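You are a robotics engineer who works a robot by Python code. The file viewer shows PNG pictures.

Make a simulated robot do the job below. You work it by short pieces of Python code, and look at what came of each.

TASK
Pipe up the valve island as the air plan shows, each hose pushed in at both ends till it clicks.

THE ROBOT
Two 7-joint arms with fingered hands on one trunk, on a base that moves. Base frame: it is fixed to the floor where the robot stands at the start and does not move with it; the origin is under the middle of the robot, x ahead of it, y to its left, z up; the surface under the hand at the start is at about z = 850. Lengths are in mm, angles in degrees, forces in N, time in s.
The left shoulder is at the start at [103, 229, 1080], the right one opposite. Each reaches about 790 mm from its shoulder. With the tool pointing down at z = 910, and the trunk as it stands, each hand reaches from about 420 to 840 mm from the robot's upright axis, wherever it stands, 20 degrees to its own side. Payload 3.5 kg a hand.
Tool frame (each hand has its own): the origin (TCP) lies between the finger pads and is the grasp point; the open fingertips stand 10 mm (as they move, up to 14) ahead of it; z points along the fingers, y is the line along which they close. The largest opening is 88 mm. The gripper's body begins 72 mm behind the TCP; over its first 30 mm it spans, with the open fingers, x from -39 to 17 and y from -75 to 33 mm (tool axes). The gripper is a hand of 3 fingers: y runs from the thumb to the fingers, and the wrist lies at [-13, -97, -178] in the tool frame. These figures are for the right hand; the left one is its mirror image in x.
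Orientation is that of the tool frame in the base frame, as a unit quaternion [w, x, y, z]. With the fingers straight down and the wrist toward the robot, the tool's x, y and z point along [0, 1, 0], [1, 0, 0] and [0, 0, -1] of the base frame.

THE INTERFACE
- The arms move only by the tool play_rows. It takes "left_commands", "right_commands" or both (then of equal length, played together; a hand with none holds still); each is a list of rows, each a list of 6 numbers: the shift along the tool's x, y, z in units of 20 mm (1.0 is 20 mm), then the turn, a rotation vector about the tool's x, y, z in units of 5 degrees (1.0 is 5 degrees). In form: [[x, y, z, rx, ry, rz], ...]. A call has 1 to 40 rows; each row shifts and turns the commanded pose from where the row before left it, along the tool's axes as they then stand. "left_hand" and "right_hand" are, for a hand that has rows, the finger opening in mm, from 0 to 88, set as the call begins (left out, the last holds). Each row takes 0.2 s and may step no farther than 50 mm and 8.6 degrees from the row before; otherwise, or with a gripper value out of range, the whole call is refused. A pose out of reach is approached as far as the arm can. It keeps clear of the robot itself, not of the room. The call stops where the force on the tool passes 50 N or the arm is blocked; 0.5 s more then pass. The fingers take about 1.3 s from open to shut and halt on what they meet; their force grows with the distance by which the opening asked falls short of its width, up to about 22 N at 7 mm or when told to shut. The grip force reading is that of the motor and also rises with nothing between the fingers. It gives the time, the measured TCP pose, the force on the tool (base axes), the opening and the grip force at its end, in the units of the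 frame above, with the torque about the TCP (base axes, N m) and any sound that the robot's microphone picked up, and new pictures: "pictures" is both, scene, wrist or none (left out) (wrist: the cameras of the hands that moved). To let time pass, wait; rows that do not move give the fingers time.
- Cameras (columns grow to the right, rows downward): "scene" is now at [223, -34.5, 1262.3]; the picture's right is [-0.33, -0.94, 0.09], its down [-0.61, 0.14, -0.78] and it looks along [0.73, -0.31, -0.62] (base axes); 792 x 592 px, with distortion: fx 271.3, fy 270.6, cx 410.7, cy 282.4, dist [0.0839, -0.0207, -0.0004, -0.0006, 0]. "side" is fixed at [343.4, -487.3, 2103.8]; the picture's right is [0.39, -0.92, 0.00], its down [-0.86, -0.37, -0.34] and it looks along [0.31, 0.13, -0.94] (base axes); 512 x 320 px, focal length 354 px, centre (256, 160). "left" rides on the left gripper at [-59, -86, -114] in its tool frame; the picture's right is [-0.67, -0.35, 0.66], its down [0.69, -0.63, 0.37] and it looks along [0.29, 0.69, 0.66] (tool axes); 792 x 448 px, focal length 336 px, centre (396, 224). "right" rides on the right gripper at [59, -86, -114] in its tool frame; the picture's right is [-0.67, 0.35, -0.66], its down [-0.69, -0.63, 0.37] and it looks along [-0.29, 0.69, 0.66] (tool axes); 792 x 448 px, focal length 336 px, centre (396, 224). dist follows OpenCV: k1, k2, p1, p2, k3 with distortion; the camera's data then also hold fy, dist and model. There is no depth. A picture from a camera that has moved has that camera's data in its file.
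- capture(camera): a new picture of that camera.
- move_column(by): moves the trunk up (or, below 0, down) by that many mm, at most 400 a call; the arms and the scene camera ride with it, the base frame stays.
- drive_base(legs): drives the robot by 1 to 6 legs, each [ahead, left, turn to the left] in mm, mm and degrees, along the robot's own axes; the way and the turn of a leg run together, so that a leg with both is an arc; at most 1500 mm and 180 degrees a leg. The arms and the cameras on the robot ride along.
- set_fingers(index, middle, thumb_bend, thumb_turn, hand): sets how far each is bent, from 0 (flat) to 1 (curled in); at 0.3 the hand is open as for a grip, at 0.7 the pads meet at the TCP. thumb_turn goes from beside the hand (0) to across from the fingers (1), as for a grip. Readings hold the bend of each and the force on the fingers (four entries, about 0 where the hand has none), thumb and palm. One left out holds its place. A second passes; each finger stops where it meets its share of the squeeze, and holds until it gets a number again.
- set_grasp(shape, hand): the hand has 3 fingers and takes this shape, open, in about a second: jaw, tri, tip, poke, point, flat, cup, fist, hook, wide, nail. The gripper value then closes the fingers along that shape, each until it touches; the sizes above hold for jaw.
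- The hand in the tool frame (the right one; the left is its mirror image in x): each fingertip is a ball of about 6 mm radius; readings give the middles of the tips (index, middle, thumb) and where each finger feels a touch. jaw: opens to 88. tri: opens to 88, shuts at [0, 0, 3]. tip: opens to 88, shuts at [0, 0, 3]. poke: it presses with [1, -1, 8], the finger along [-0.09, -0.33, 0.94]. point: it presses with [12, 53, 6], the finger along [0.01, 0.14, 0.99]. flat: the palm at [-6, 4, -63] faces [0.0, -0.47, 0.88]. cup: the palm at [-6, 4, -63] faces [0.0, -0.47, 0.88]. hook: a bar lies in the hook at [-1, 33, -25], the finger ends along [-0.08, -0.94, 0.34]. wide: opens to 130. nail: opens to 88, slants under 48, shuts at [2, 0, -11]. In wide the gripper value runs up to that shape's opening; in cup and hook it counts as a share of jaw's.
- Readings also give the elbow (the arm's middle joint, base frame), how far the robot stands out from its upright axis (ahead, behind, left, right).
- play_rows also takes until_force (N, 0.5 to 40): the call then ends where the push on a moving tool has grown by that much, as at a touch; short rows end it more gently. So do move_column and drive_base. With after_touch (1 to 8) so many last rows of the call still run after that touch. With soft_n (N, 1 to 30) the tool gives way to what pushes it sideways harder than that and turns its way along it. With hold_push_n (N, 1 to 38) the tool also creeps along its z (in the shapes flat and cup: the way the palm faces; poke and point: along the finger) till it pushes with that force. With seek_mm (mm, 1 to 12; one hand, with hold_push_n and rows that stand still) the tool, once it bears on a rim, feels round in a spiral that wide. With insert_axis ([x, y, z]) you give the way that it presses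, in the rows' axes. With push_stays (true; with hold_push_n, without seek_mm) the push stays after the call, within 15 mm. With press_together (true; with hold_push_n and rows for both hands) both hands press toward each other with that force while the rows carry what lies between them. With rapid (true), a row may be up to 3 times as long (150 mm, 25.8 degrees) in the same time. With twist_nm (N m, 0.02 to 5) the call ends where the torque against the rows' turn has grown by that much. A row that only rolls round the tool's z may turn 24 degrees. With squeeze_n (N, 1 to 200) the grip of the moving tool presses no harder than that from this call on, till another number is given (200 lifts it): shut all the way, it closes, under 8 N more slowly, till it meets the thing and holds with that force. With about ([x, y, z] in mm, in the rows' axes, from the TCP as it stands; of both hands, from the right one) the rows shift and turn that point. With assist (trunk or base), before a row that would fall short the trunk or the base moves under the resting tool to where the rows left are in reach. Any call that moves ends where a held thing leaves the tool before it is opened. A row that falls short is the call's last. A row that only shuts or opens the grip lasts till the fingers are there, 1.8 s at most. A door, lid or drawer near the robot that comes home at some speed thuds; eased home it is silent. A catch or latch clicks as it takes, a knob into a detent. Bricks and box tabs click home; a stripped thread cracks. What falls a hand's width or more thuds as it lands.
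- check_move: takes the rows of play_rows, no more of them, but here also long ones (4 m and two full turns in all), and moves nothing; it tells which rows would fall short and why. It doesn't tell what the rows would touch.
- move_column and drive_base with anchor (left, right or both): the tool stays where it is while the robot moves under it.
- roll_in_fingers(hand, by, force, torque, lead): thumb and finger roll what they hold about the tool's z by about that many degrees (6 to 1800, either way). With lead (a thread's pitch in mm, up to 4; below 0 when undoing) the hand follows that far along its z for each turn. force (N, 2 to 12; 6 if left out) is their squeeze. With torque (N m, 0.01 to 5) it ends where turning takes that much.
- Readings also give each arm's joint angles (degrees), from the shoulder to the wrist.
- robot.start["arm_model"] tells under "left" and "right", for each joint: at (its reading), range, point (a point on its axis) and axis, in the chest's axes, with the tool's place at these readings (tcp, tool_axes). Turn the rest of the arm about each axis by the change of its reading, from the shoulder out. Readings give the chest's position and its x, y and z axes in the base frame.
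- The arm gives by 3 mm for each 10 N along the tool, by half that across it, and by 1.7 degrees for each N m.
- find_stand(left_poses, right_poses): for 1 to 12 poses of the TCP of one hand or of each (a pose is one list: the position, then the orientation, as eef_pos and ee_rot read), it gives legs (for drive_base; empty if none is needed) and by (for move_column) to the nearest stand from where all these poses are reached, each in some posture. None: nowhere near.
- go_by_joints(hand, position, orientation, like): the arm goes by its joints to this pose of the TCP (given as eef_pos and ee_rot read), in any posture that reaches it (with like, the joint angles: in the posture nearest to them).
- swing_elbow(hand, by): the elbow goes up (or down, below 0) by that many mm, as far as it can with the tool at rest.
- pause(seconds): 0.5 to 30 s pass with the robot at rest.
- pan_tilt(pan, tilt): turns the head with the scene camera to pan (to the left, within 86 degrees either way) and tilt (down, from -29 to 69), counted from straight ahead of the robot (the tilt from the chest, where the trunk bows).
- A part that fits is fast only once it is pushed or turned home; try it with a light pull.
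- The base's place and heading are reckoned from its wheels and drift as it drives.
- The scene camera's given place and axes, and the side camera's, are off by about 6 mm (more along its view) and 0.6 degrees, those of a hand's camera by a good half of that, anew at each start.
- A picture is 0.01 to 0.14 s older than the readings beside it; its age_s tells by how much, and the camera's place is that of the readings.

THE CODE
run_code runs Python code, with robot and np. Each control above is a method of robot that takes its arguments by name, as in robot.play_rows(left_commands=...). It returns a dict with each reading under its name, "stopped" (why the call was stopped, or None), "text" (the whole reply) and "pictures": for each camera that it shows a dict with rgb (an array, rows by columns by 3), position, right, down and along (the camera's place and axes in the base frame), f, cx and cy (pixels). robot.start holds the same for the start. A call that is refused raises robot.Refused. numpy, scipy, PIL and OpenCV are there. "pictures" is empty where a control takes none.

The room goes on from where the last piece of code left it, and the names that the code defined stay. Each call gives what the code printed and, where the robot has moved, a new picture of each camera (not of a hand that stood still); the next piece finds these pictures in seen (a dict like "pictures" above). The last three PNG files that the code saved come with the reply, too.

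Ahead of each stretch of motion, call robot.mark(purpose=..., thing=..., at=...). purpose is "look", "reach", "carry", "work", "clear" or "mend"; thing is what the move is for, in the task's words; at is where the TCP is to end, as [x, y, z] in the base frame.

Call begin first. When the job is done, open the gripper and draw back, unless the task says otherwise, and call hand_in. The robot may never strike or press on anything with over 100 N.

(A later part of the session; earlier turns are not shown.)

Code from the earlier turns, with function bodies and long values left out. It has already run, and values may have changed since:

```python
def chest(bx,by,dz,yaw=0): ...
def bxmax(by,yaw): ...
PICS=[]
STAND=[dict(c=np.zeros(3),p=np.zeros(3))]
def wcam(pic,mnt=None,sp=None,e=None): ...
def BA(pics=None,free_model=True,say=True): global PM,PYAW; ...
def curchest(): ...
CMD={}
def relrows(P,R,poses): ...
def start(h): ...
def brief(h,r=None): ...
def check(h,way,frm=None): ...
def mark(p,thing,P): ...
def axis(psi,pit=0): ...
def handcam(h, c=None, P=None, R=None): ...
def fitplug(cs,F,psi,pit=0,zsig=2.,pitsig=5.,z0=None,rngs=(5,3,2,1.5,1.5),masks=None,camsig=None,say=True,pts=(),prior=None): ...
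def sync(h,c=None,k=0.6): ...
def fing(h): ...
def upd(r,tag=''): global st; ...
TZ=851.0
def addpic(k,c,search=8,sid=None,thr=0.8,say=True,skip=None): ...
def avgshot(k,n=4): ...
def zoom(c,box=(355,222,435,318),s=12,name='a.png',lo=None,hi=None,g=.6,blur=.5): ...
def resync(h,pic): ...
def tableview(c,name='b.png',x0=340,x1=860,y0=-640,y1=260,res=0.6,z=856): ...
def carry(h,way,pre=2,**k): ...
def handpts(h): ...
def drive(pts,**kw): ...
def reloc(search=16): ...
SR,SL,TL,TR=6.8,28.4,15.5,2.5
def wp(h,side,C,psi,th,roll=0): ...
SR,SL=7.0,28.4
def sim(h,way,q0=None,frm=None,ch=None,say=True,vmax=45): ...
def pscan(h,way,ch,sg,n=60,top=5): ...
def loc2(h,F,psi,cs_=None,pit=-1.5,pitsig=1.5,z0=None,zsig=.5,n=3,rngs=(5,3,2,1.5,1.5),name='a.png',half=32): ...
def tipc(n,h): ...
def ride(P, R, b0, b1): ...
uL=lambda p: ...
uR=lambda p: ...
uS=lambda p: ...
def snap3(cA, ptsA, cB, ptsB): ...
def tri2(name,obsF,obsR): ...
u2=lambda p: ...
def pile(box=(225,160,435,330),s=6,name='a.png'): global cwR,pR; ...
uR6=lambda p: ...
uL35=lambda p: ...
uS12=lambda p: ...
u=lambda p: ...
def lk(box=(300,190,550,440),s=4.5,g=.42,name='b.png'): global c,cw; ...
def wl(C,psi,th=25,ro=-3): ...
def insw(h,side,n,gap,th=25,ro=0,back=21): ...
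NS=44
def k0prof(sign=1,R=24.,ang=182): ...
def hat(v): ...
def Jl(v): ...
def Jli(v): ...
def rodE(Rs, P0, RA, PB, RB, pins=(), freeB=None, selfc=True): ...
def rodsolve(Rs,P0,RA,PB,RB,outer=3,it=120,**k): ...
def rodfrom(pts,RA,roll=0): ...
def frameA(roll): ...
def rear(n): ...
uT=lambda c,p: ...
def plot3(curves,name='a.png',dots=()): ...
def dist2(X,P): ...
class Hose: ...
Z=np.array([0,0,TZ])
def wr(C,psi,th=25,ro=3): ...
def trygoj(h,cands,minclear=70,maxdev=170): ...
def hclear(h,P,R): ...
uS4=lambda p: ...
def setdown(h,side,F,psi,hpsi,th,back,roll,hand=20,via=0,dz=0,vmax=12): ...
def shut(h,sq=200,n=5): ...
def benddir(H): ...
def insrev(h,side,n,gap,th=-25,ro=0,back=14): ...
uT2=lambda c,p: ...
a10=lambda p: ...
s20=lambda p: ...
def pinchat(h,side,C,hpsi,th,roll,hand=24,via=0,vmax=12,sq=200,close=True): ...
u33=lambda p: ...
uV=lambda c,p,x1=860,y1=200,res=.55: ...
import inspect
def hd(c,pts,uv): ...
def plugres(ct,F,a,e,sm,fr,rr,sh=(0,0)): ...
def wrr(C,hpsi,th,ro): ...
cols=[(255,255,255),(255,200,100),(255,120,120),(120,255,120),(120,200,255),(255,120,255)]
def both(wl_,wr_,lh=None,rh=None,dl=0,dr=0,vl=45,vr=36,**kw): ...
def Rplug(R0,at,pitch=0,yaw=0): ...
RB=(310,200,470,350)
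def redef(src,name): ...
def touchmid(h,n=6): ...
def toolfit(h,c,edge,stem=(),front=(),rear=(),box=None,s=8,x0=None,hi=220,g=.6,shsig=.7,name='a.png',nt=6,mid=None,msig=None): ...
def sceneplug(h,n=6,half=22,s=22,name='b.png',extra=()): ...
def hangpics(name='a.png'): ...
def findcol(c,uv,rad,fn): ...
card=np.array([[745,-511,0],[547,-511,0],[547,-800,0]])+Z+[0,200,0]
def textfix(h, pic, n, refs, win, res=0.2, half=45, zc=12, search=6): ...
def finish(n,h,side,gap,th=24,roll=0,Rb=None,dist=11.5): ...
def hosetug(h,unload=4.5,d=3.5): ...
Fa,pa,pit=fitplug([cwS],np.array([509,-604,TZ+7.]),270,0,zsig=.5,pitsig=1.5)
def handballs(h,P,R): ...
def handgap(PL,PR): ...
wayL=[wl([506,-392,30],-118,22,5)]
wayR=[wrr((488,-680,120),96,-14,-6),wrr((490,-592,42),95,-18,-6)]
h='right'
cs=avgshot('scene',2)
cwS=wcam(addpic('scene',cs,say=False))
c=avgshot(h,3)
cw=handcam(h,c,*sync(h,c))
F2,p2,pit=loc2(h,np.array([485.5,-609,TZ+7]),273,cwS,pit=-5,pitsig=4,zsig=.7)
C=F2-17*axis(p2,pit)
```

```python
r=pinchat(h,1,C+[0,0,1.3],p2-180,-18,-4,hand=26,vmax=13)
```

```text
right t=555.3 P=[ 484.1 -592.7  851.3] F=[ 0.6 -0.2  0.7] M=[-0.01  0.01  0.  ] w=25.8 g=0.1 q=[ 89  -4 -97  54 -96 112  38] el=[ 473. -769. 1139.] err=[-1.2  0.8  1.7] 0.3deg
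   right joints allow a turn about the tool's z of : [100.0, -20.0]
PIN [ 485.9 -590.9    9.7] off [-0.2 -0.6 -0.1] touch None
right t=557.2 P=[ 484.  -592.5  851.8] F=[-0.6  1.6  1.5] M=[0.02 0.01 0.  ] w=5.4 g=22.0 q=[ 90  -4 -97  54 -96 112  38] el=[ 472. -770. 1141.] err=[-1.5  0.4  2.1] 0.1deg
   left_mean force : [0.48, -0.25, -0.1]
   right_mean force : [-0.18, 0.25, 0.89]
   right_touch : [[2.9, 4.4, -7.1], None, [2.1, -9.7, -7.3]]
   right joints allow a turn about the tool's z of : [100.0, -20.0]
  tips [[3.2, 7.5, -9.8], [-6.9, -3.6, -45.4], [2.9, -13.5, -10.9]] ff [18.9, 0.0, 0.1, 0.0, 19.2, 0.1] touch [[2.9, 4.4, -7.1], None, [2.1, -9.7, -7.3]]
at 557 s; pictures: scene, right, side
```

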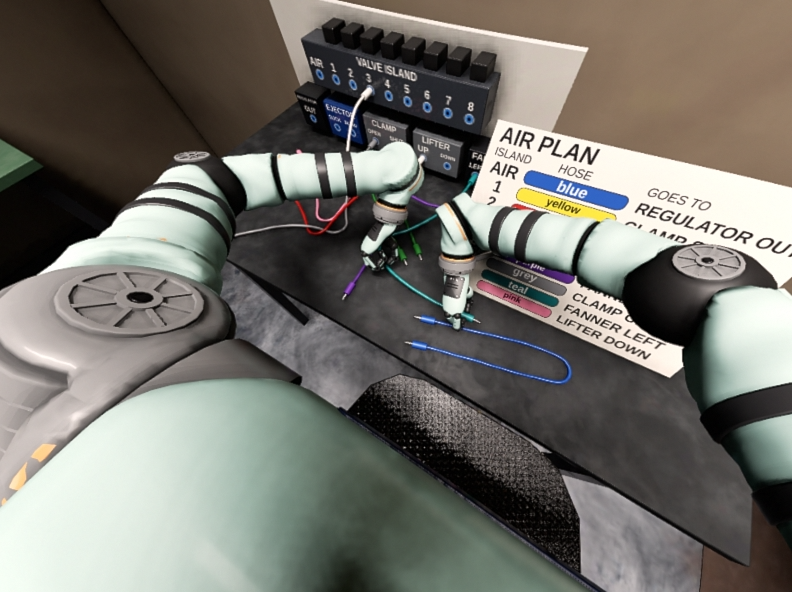

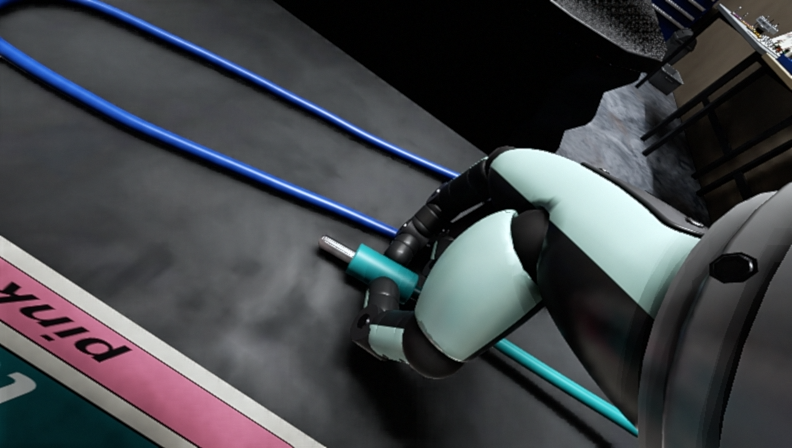

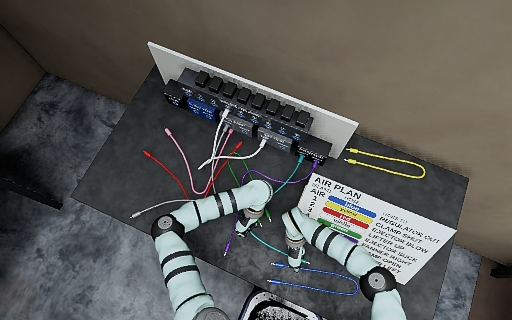

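```python
P,R=start(h); P2=P+np.array([.8,0,-2.0])
r=upd(robot.play_rows(right_commands=[[0]*6]+relrows(P,R,[(P2,R)]),right_hand=13)); CMD[h]=(P2,R)
r=shut(h,200,4)
```

```text
right t=560.0 P=[ 484.9 -591.5  848.3] F=[-0.7  1.5  3.9] M=[ 0.03  0.14 -0.03] w=9.4 g=22.3 q=[ 88  -4 -96  53 -98 113  38] el=[ 471. -776. 1134.] err=[-1.4  1.4  0.6] 0.3deg
   left_mean force : [0.47, -0.14, -0.08]
   right_mean force : [-1.0, 0.06, 4.13]
   right_touch : [[3.3, 8.1, -9.3], None, [3.8, -6.0, -10.2]]
   right joints allow a turn about the tool's z of : [100.0, -20.0]
  tips [[2.7, 11.1, -11.0], [-7.8, -3.0, -45.6], [3.2, -9.3, -12.0]] ff [18.0, 0.1, 0.1, 0.1, 17.7, 0.0] touch [[3.3, 8.1, -9.3], None, [3.8, -6.0, -10.2]]
at 560 s; pictures: scene, right, side
```

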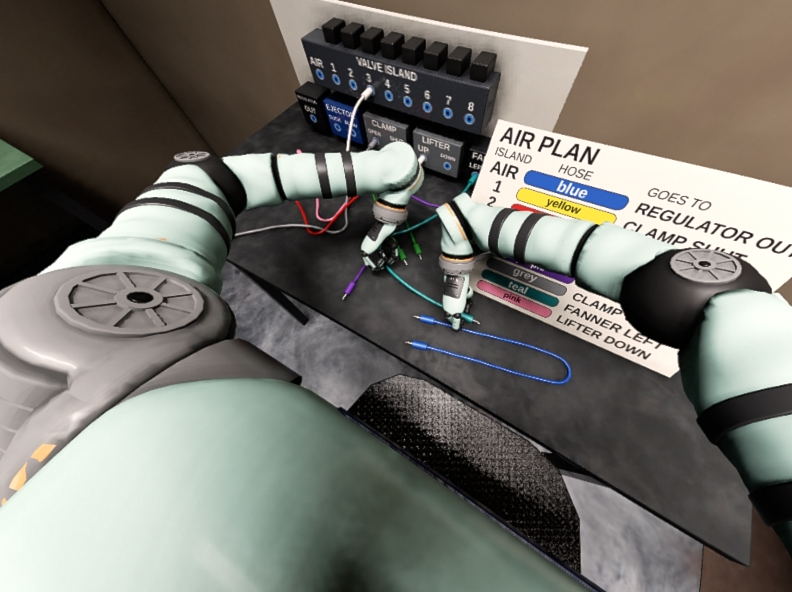

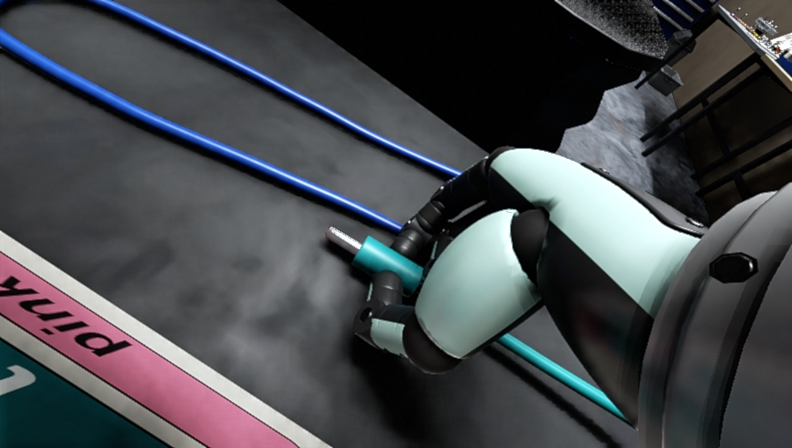

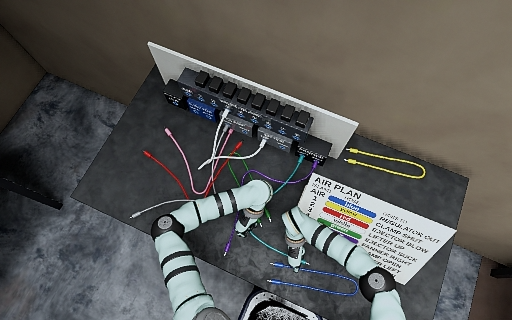

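```python
for by in (-250,-330,-400,-470):
    ch=chest(bxmax(by,0),by,130,0)
    for ro in (-20,-40):
        way=[wrr((520,-480,230),120,-18,-15),wrr((620,-400,240),160,-20,ro),insrev('right',1,'7',60,-22,ro,17),insrev('right',1,'7',-17,-22,ro,17)]
        print(by,ro,pscan('right',way,ch,1),hclear('right',*way[-1]))
Ht=Hose('LEFT',0,np.array([[700,-440,30],[600,-370,20],[530,-345,25],[500,-420,25],[486,-580,9.]])+Z,[(NS,np.array([486,-580,9.])+Z,(2e-5,np.ones(3)))]); Ht.grab(272,0); cur=[(Ht.X.copy()+[0,200,0],(120,120,120))]
for (C_,psi,ro),col in zip((((495,-570,130),280,5),((520,-480,230),300,10),((620,-400,240),340,30),((740,-376,180),359,30),((805,-375,177),359,30)),cols):
    X=Ht.go(np.array(C_,float)+Z-11*axis(psi),psi,ro,free=False).copy(); cur.append((X+[0,200,0],col)); print(C_,psi,'minz',(X[:,2].min()-TZ).round(0),benddir(Ht))
plot3(cur+[(card,(255,255,255))])
```

```text
-250 -20 (np.float64(20.640209664820105), array([ 128.92,   61.62, -117.38,  123.36,  -94.6 ,  104.45,   14.21]), [23, 39, 40]) [33. 44. 44. 34. 25. 17. 14. 87.]
-250 -40 (np.float64(20.858749983122337), array([ 134.97,   58.7 , -125.02,  123.14,  -88.68,   97.6 ,   14.38]), [21, 31, 47]) [38. 47. 43. 33. 25. 17. 14. 89.]
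-330 -20 (np.float64(24.720251369181646), array([ 113.07,   50.51,  -93.42,  116.35, -103.54,  120.78,   19.56]), [31, 43, 24]) [33. 44. 44. 34. 25. 17. 14. 87.]
-330 -40 (np.float64(27.660686818159675), array([ 105.89,   50.42,  -84.95,  116.34, -112.33,  130.49,   16.62]), [28, 38, 37]) [38. 47. 43. 33. 25. 17. 14. 89.]
-400 -20 (np.float64(-107.0589084311079), array([ 104.72,   36.88,  -80.15,  106.58, -115.51,  135.76,   18.56]), [37, 38, -107]) [33. 44. 44. 34. 25. 17. 14. 87.]
-400 -40 (np.float64(22.163768557174443), array([ 127.61,   35.48, -106.7 ,  106.49,  -83.09,  104.27,   23.71]), [38, 46, 22]) [38. 47. 43. 33. 25. 17. 14. 89.]
-470 -20 (np.float64(-159.25855726176263), array([ 107.52,   24.  ,  -79.93,   93.79, -115.4 ,  136.75,   18.55]), [35, 15, -159]) [33. 44. 44. 34. 25. 17. 14. 87.]
-470 -40 (np.float64(-109.91817623275497), array([ 109.86,   24.38,  -82.69,   93.81, -110.64,  132.55,   20.22]), [43, 37, -109]) [38. 47. 43. 33. 25. 17. 14. 89.]
(495, -570, 130) 280 minz 2.0 (array([-28.5,  -5.8, -23.6]), -14)
(520, -480, 230) 300 minz 17.0 (array([-50.5, -27.5, -27.6]), -45)
(620, -400, 240) 340 minz 10.0 (array([-29.8, -58.2,  -0.2]), -90)
(740, -376, 180) 359 minz 7.0 (array([ -7.6, -43.1,  10.6]), 76)
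(805, -375, 177) 359 minz 52.0 (array([ -6.3, -32.2,   3.7]), 83)
at 560 s; pictures: a.png
```

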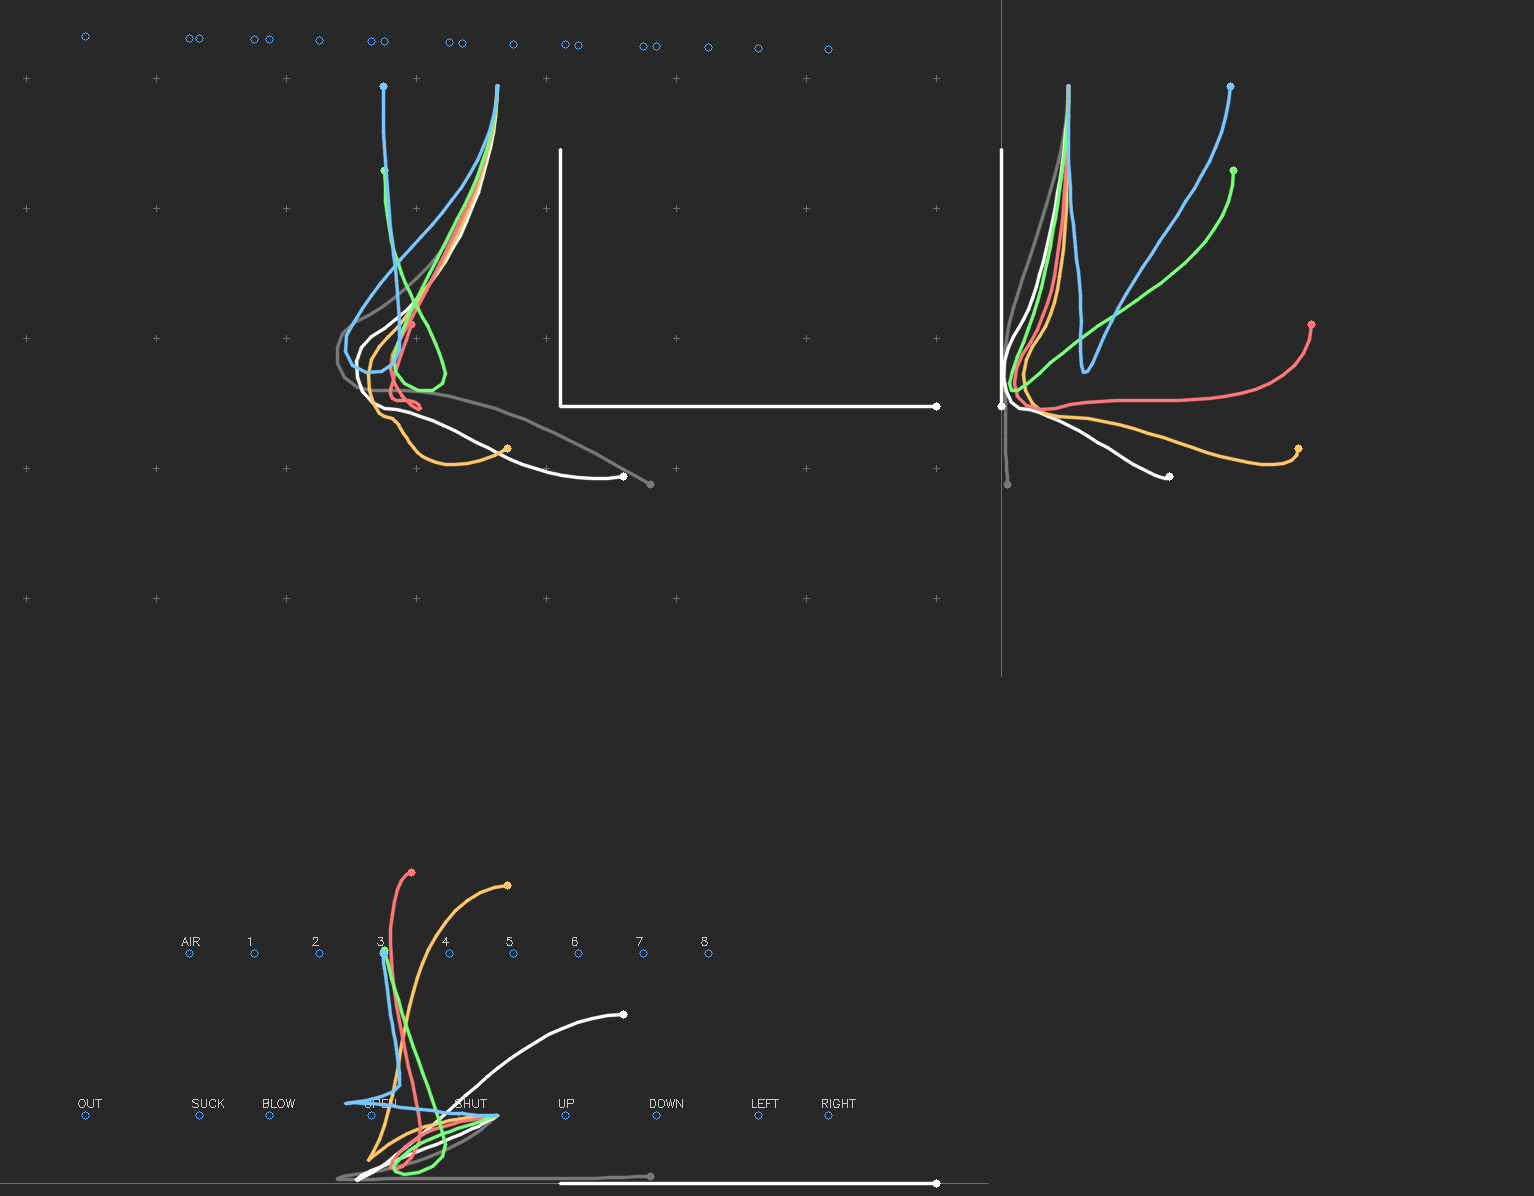

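```python
wayL=[wl([503,-385,62],-115,22,5),wl([500,-310,170],-70,20,0),wl([500,-300,230],-30,15,0)]
wayR=[wrr((486,-590,30),92,-18,-4),wrr((497,-570,150),103,-30,-10)]
print(check('left',wayL),check('right',wayR)); q,_=sim('right',wayR)
q2,_=sim('right',[(wayR[-1][0]+[-6,-335,0],wayR[-1][1])],q0=q,frm=wayR[-1],ch=(curchest()[0]+[0,0,0],curchest()[1]))
ch=chest(155,-330,130,0)
wR2=[wrr((540,-480,235),128,-42,-20),wrr((630,-400,245),163,-42,-35),wrr((715,-378,205),178,-32,-35),insrev('right',1,'7',50,-22,-35,17),insrev('right',1,'7',-17,-22,-35,17)]
sim('right',wR2,q0=q2,frm=wayR[-1],ch=ch); print([hclear('right',*w_).min() for w_ in wayR+wR2]); print(bxmax(-330,0))
```

```text
('left hand would fall short: row 4, 5, 6, 7, 8, 9, 10, 11 (row 4: joint 5 at its end (1 is at the shoulder); short by 10.0 mm and 3.0 degrees; another posture of the arm reaches the last pose; with assist the robot looks for a place from which the rows are in reach)', 12) ('every row is in reach', 4)
0 q [  86   -2  -89   56 -108  120   37] minscore 21 lim 21 arm 51 hand 27 body 153
1 q [ 106   -7  -89   53 -117  144   22] minscore 16 lim 16 arm 75 hand 53 body 131
0 q [ 115   52 -119  118  -97  104   39] minscore 26 lim 26 arm 120 hand 93 body 154
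0 q [ 133   35 -117  116  -99  106   35] minscore 25 lim 25 arm 162 hand 99 body 130
1 q [ 134   37 -116  113 -111   81   25] minscore 28 lim 28 arm 232 hand 96 body 121
2 q [ 113   39 -102   94 -119   80  -12] minscore 36 lim 36 arm 140 hand 74 body 167
3 q [ 106   36  -98   80 -113   81  -32] minscore 46 lim 46 arm 102 hand 75 body 229
4 q [ 100   26  -90   54 -116   87  -51] minscore 34 lim 34 arm 82 hand 14 body 220
[np.float64(24.0), np.float64(92.0), np.float64(127.0), np.float64(96.0), np.float64(74.0), np.float64(77.0), np.float64(14.0)]
156.61915811973878
at 560 s; pictures: scene, side
```

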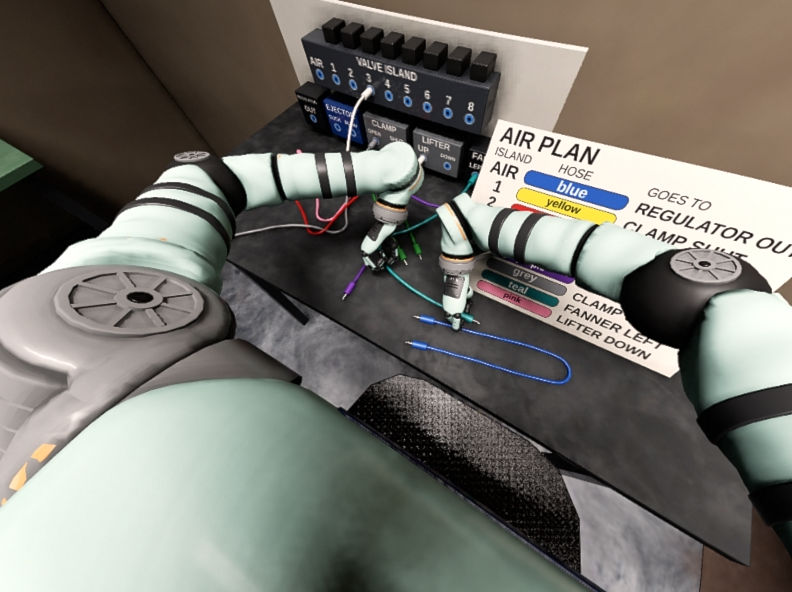

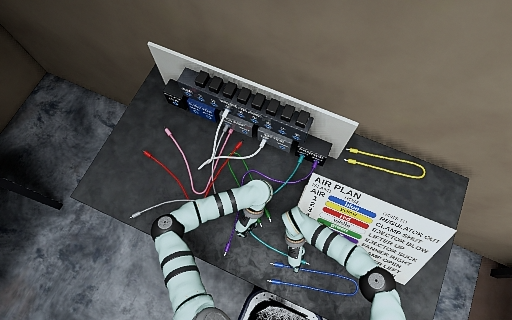

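```python
opts=[[wl([503,-388,60],-114,20,8),wl([520,-370,120],-75,15,10),wl([540,-330,170],-10,12,5)],
      [wl([503,-388,60],-114,22,8),wl([520,-380,110],-60,22,12),wl([540,-340,160],10,15,5)],
      [wl([503,-388,60],-110,15,10),wl([525,-380,110],-50,10,15),wl([540,-340,160],20,10,5)]]
for wayL in opts:
    t_,n_=check('left',wayL); print(t_,n_); sim('left',wayL)
    if t_.startswith('every'): break
print([handgap(a,wayR[-1]) for a in wayL])
```

```text
every row is in reach 14
0 q [  55   68  -61  105  148 -125 -119] minscore 16 lim 16 arm 173 hand 73 body 237
1 q [  57   80  -57  109  150 -106  -98] minscore 14 lim 14 arm 187 hand 85 body 240
2 q [  21   71   -2  111  138 -107  -38] minscore 14 lim 14 arm 215 hand 140 body 265
[np.float64(20.0), np.float64(43.0), np.float64(66.0)]
at 560 s; pictures: scene, side
```

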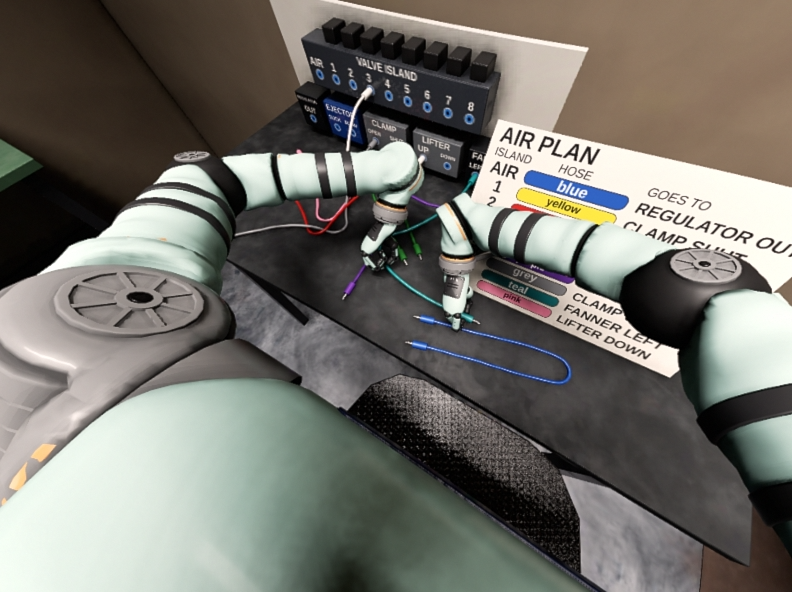

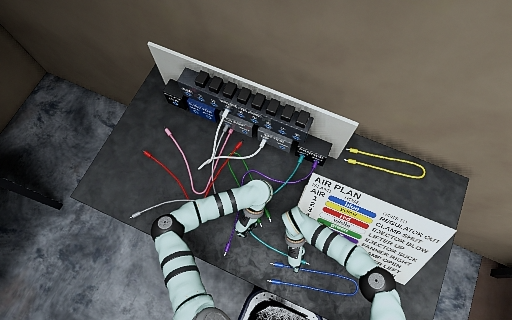

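```python
mark('carry','teal hose',insrev('right',1,'7',10,-22,-35,17)[0])
r=upd(robot.play_rows(left_commands=[[0]*6]*2,left_hand=20))
r=both(wayL,wayR,dr=7,vr=26); fing('right')
r=drive([(155,-330,0)],anchor='right'); cwS=reloc(); brief('right'); fing('right')
```

```text
left t=565.7 P=[ 543.1 -331.6 1009.4] F=[-0.2 -0.3  0.1] M=[ 0.03 -0.01 -0.03] w=21.4 g=0.1 q=[ 42  96 -41 112 146 -74 -63] el=[ 271. -134. 1234.] err=[-0.5 -0.6 -1.1] 0.5deg
right t=565.7 P=[ 496.8 -574.7  989.9] F=[ 0.2  1.1 -0.1] M=[-0.02 -0.02 -0.04] w=9.0 g=22.7 q=[ 108   -7  -92   54 -111  140   25] el=[ 461. -728. 1225.] err=[-1.8 -0.7 -0.8] 0.3deg
  tips [[2.9, 9.3, -11.3], [-7.1, -3.8, -49.2], [3.0, -9.3, -11.4]] ff [18.4, 0.0, 0.1, 0.1, 18.5, 0.0] touch [[3.4, 8.0, -10.4], None, [2.9, -6.0, -11.4]]
legs [[6.2, 330.3, 0.2]]
scene 13 ports; offset [ 0.1  3.4 -0.6] spread [0.  0.8 0.4] ncc 0.93 
rms 0.23 panel [ 827.05   -1.04 1027.82  902.8 ] +- [0. 0. 0. 0.] pitch -49.97 stand [ 0.9   4.15 -0.96] +- [1.1  1.7  0.15]
base [ 155.8 -329.9    0.2]
right t=572.9 P=[ 497.6 -572.4  989.9] F=[-0.8  0.7 -0.1] M=[ 0.02 -0.03  0.  ] w=9.0 g=21.9 q=[  95   56  -95  119 -120  130   33] el=[ 473. -719. 1258.]
  tips [[2.9, 9.3, -11.3], [-7.1, -3.8, -49.2], [3.0, -9.3, -11.4]] ff [18.4, 0.1, 0.0, 0.1, 18.5, 0.0] touch [[2.8, 7.2, -10.1], None, [2.1, -6.8, -11.1]]
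at 573 s; pictures: scene, right, left, side
```

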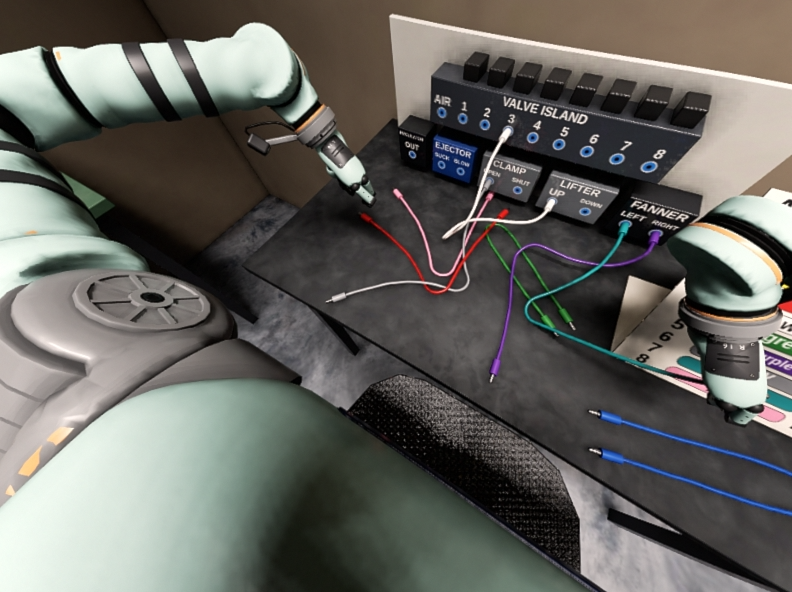

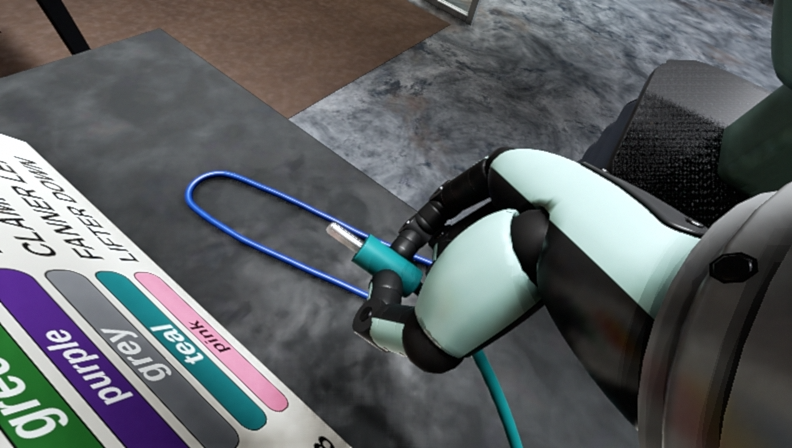

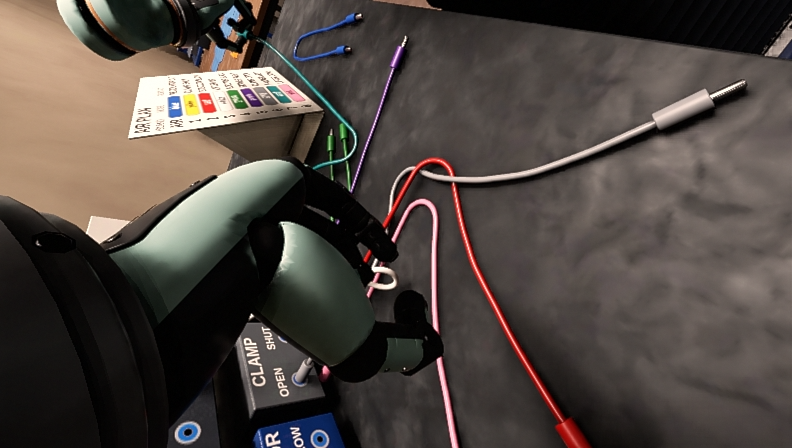

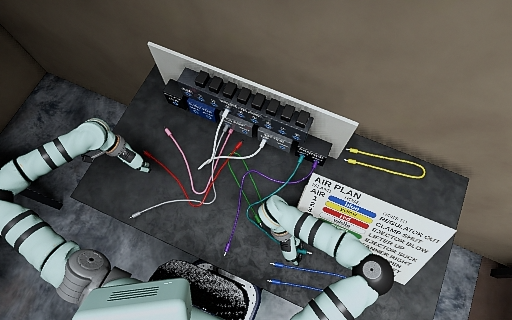

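```python
h='right'
wR2=[wrr((540,-480,235),128,-42,-20),wrr((630,-400,245),163,-42,-35),wrr((712,-378,205),178,-30,-35),insrev('right',1,'7',48,-18,-35,17)]
print(check(h,wR2))
r=carry(h,wR2,pre=0,vmax=34)
c=avgshot(h,6); pic=addpic(h,c,search=12,thr=.75); BA([p for p in PICS if p['s']==len(STAND)-1],free_model=False); resync(h,pic)
zoom(c,RB,8,'a.png',hi=130,g=.6)
```

```text
('every row is in reach', 13)
rows 15
right t=576.3 P=[ 746.9 -368.2 1019.6] F=[ 0.  -0.1 -0.7] M=[ 0.02 -0.04  0.  ] w=8.5 g=22.0 q=[ 100   36  -89   77 -118   89  -42] el=[ 510. -614. 1261.] err=[1.  0.4 1.4] 0.3deg
   right_touch : [[3.4, 7.6, -10.2], None, [1.1, -4.9, -11.2]]
   right joints allow a turn about the tool's z of : [200.0, -70.0]
  tips [[2.9, 9.3, -11.3], [-7.1, -3.8, -49.2], [1.2, -9.4, -11.5]] ff [18.4, 0.0, 0.0, 0.0, 18.3, 0.0] touch [[3.4, 7.6, -10.2], None, [1.1, -4.9, -11.2]]
right 6 ports; offset [-0.  -1.   2.4] spread [0.  1.6 1.7] ncc 0.87 
rms 0.21 panel [ 827.05   -1.04 1027.82  902.8 ] +- [0. 0. 0. 0.] pitch -49.97 stand [ 0.39  4.62 -0.96] +- [0.69 1.24 0.1 ]
at 576 s; pictures: scene, right, side, a.png
```

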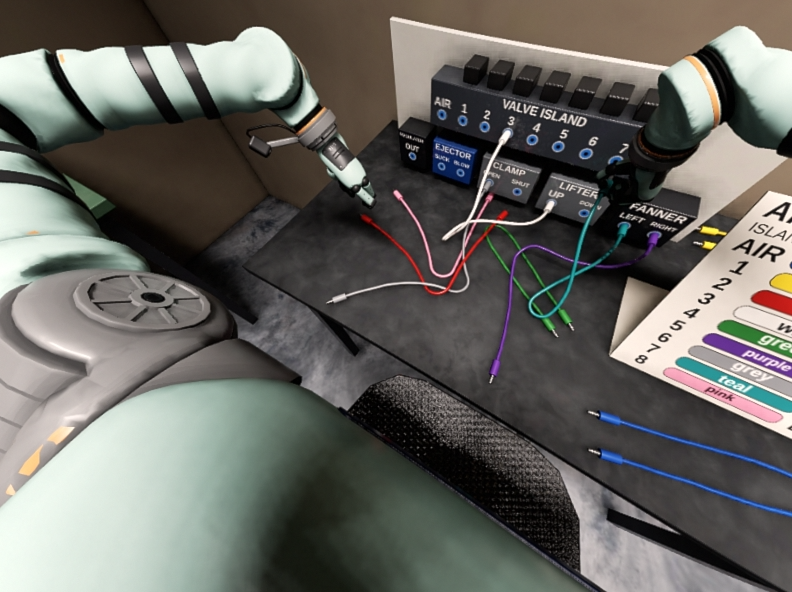

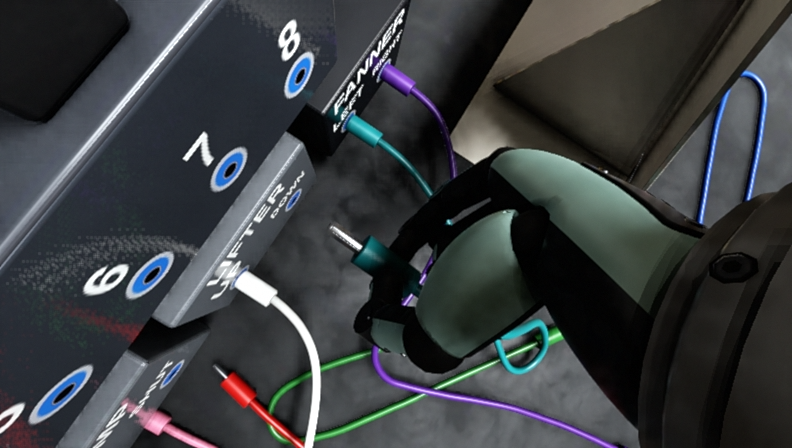

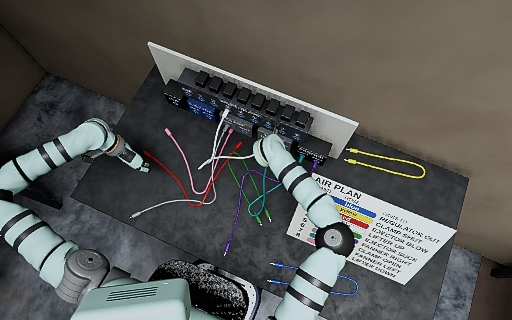

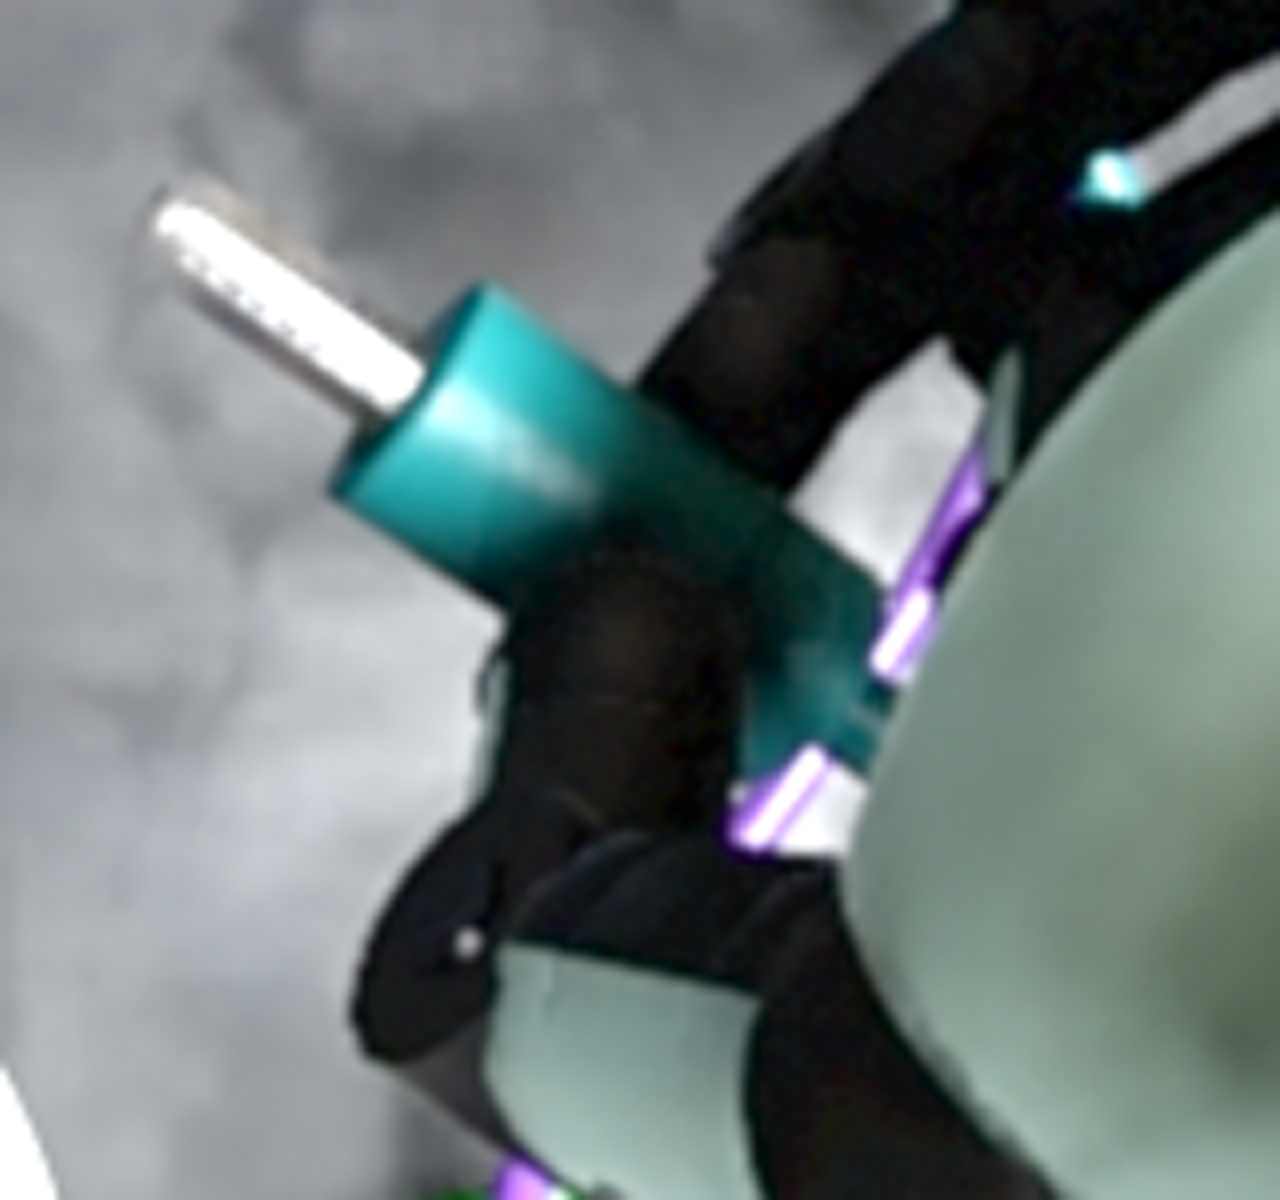

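```python
Ft,at=toolfit(h,c,[(500,288),(630,385),(800,516),(880,582),(345,500),(430,563),(495,607),(872,650),(815,742),(750,788)],[(225,186),(300,250),(160,265),(250,338),(345,405),(172,190)],[(445,365),(400,420),(365,460),(440,325)],(),RB,8,x0=(np.array([18,0,-6.]),np.array([1,0,.25])),hi=130,nt=3)
tipc('7',h); cw_,box=sceneplug(h)
```

```text
front [19.   0.6 -6.3] axis [ 0.99 -0.04  0.15] +- [0.7 0.6] lean 8.8 yaw -2.0 shift/bias [-0.5  0.3 -0.1] tip [34.3  0.  -3.9] +- [0.4 0.5 0.6]
  res [ 0.9  1.1  0.3 -1.1 -1.  -0.5 -1.2 -2.5 -1.5  0.4  1.5 -0.6  0.4  2.2  1.6 -0.1  1.   0.1  0.1 -3.3  0.5 -0.3  0.6 -0.8 -2.8 -0.2  0.1 -0.2] pinch behind front 16.9 mid [  2.6   0.8 -10.7] 3
  tip (est) rel port [-46.7  -2.5   2.6] heading -3.6 pitch 8.7
at 576 s; pictures: a.png, b.png
```

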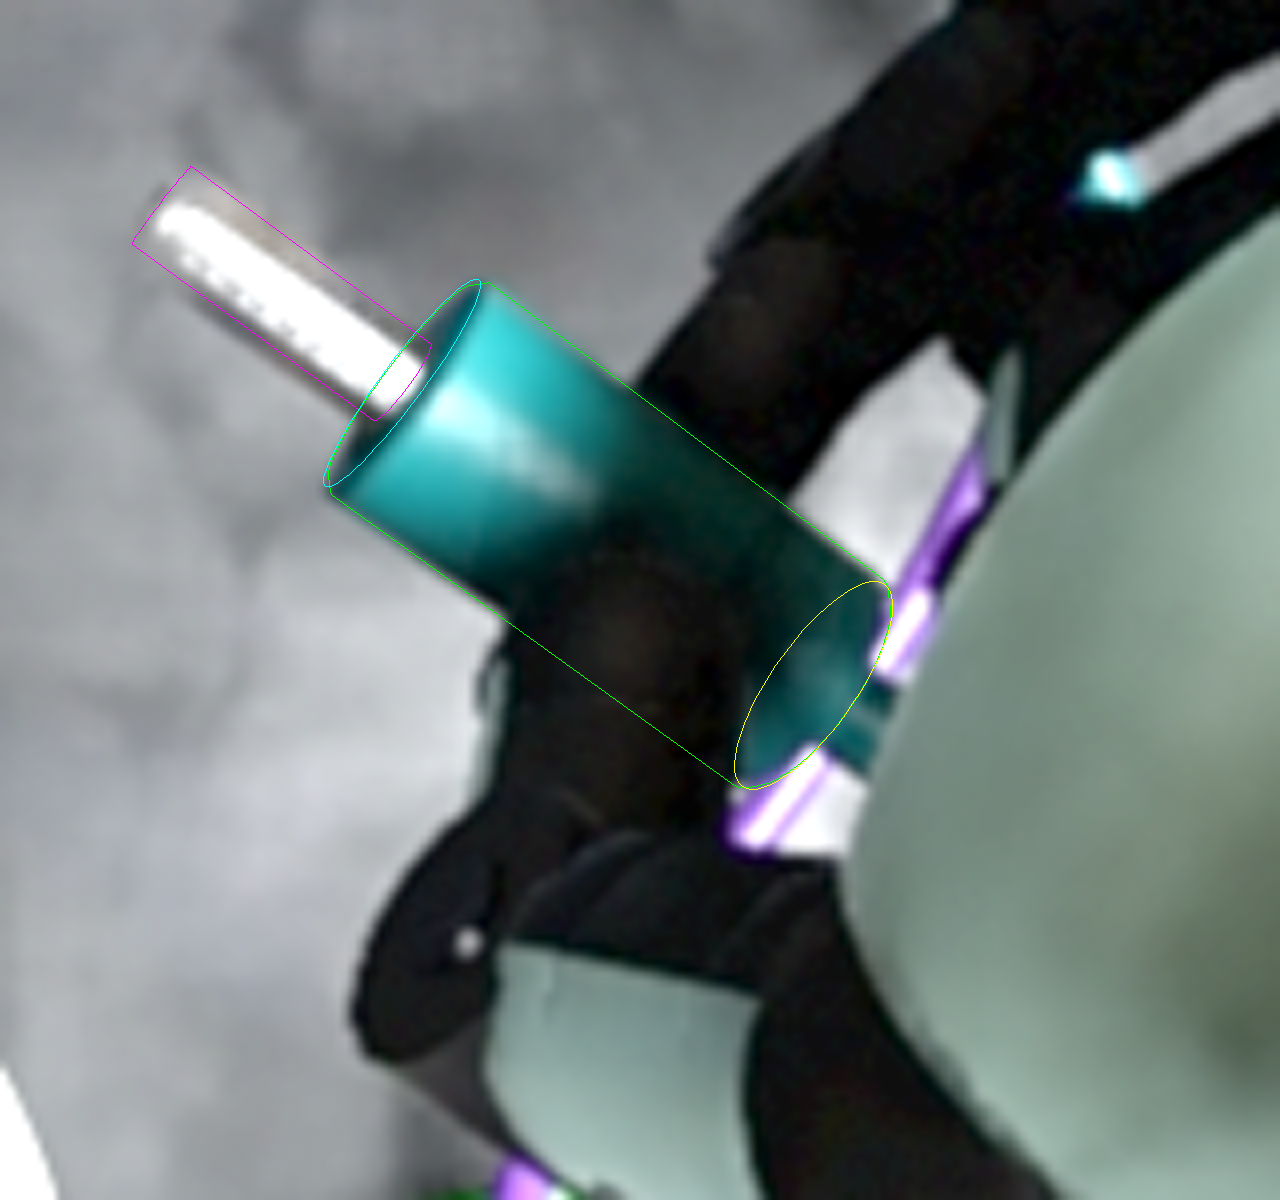

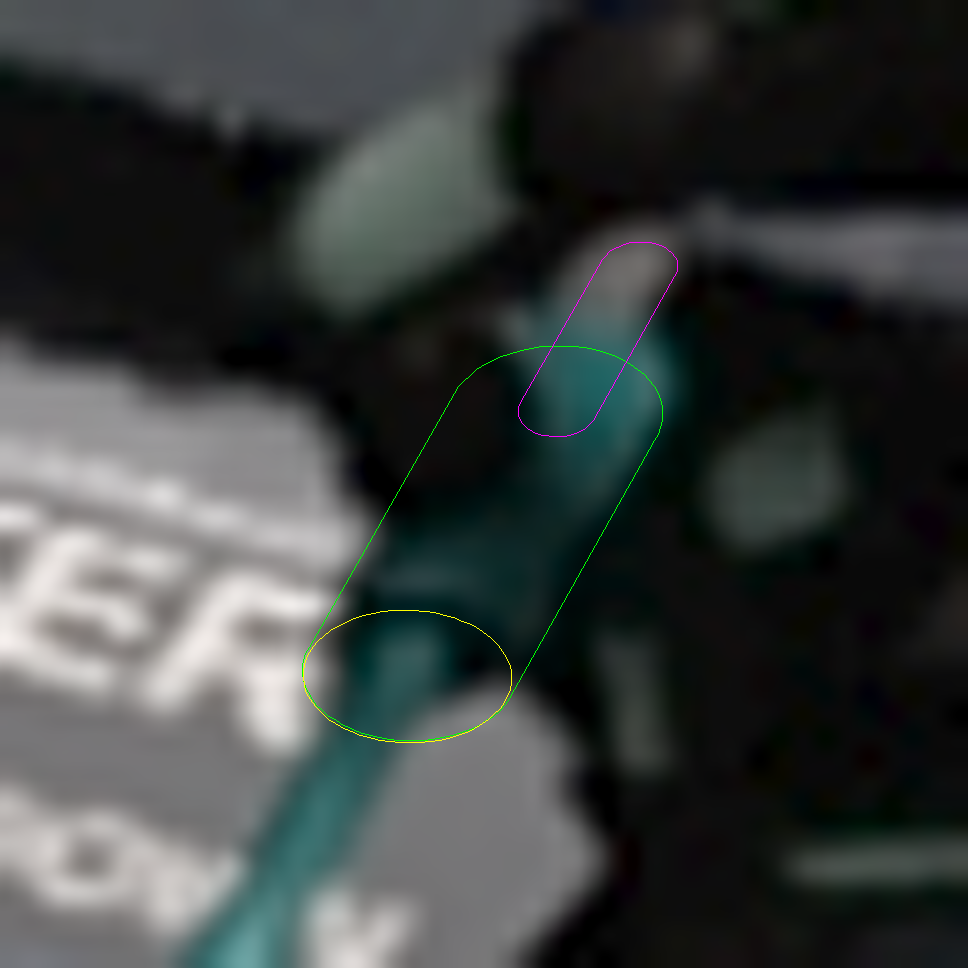

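```python
src=inspect.getsource(toolfit).replace("mid=None,msig=None):","mid=None,msig=None,scn=None):").replace("x[3:5]/30,[x[7]/.5]])","x[3:5]/30,[x[7]/.5]]+([(proj(scn[0],Ph+Rh@(x[:3]+uu*a))[0]-((np.array(p)+.5)/scn[2]-.5+scn[1][:2]))/sg_ for uu,p,sg_ in scn[3]] if scn else []))").replace("    F0,a0=x0;","    Ph,Rh=start(h); F0,a0=x0;")
redef(src,'toolfit')
Ft,at=toolfit(h,c,[(500,288),(630,385),(800,516),(880,582),(345,500),(430,563),(495,607),(872,650),(815,742),(750,788)],[(225,186),(300,250),(160,265),(250,338),(345,405),(165,198)],[(445,365),(400,420),(365,460)],(),RB,8,x0=(Ft,at),hi=130,mid=(2.3,.3,-10.7),scn=(cw_,box,22,[(TL,(634,262),.4),(-SL,(412,648),.35)]))
tipc('7',h); cw_,box=sceneplug(h)
```

```text
front [19.5 -0.1 -6.8] axis [ 0.99 -0.04  0.14] +- [0.6 0.5] lean 8.4 yaw -2.4 shift/bias [-0.9  0.5 -0.2] tip [34.8 -0.8 -4.5] +- [0.3 0.4 0.4]
  res [ 0.9  1.1  0.2 -1.1 -1.1 -0.6 -1.2 -2.2 -1.2  0.8  1.7 -0.4  0.3  2.2  1.7 -1.3  1.4  0.5  0.6 -0.2  0.1  0.3 -0.6 -1.8 -0.   0.  -0.4  1.1 -1.  -0.5  2.7] pinch behind front 17.6 mid [  2.3   0.3 -10.7] 1
  tip (est) rel port [-46.5  -2.2   3.6] heading -3.5 pitch 9.3
at 576 s; pictures: a.png, b.png
```

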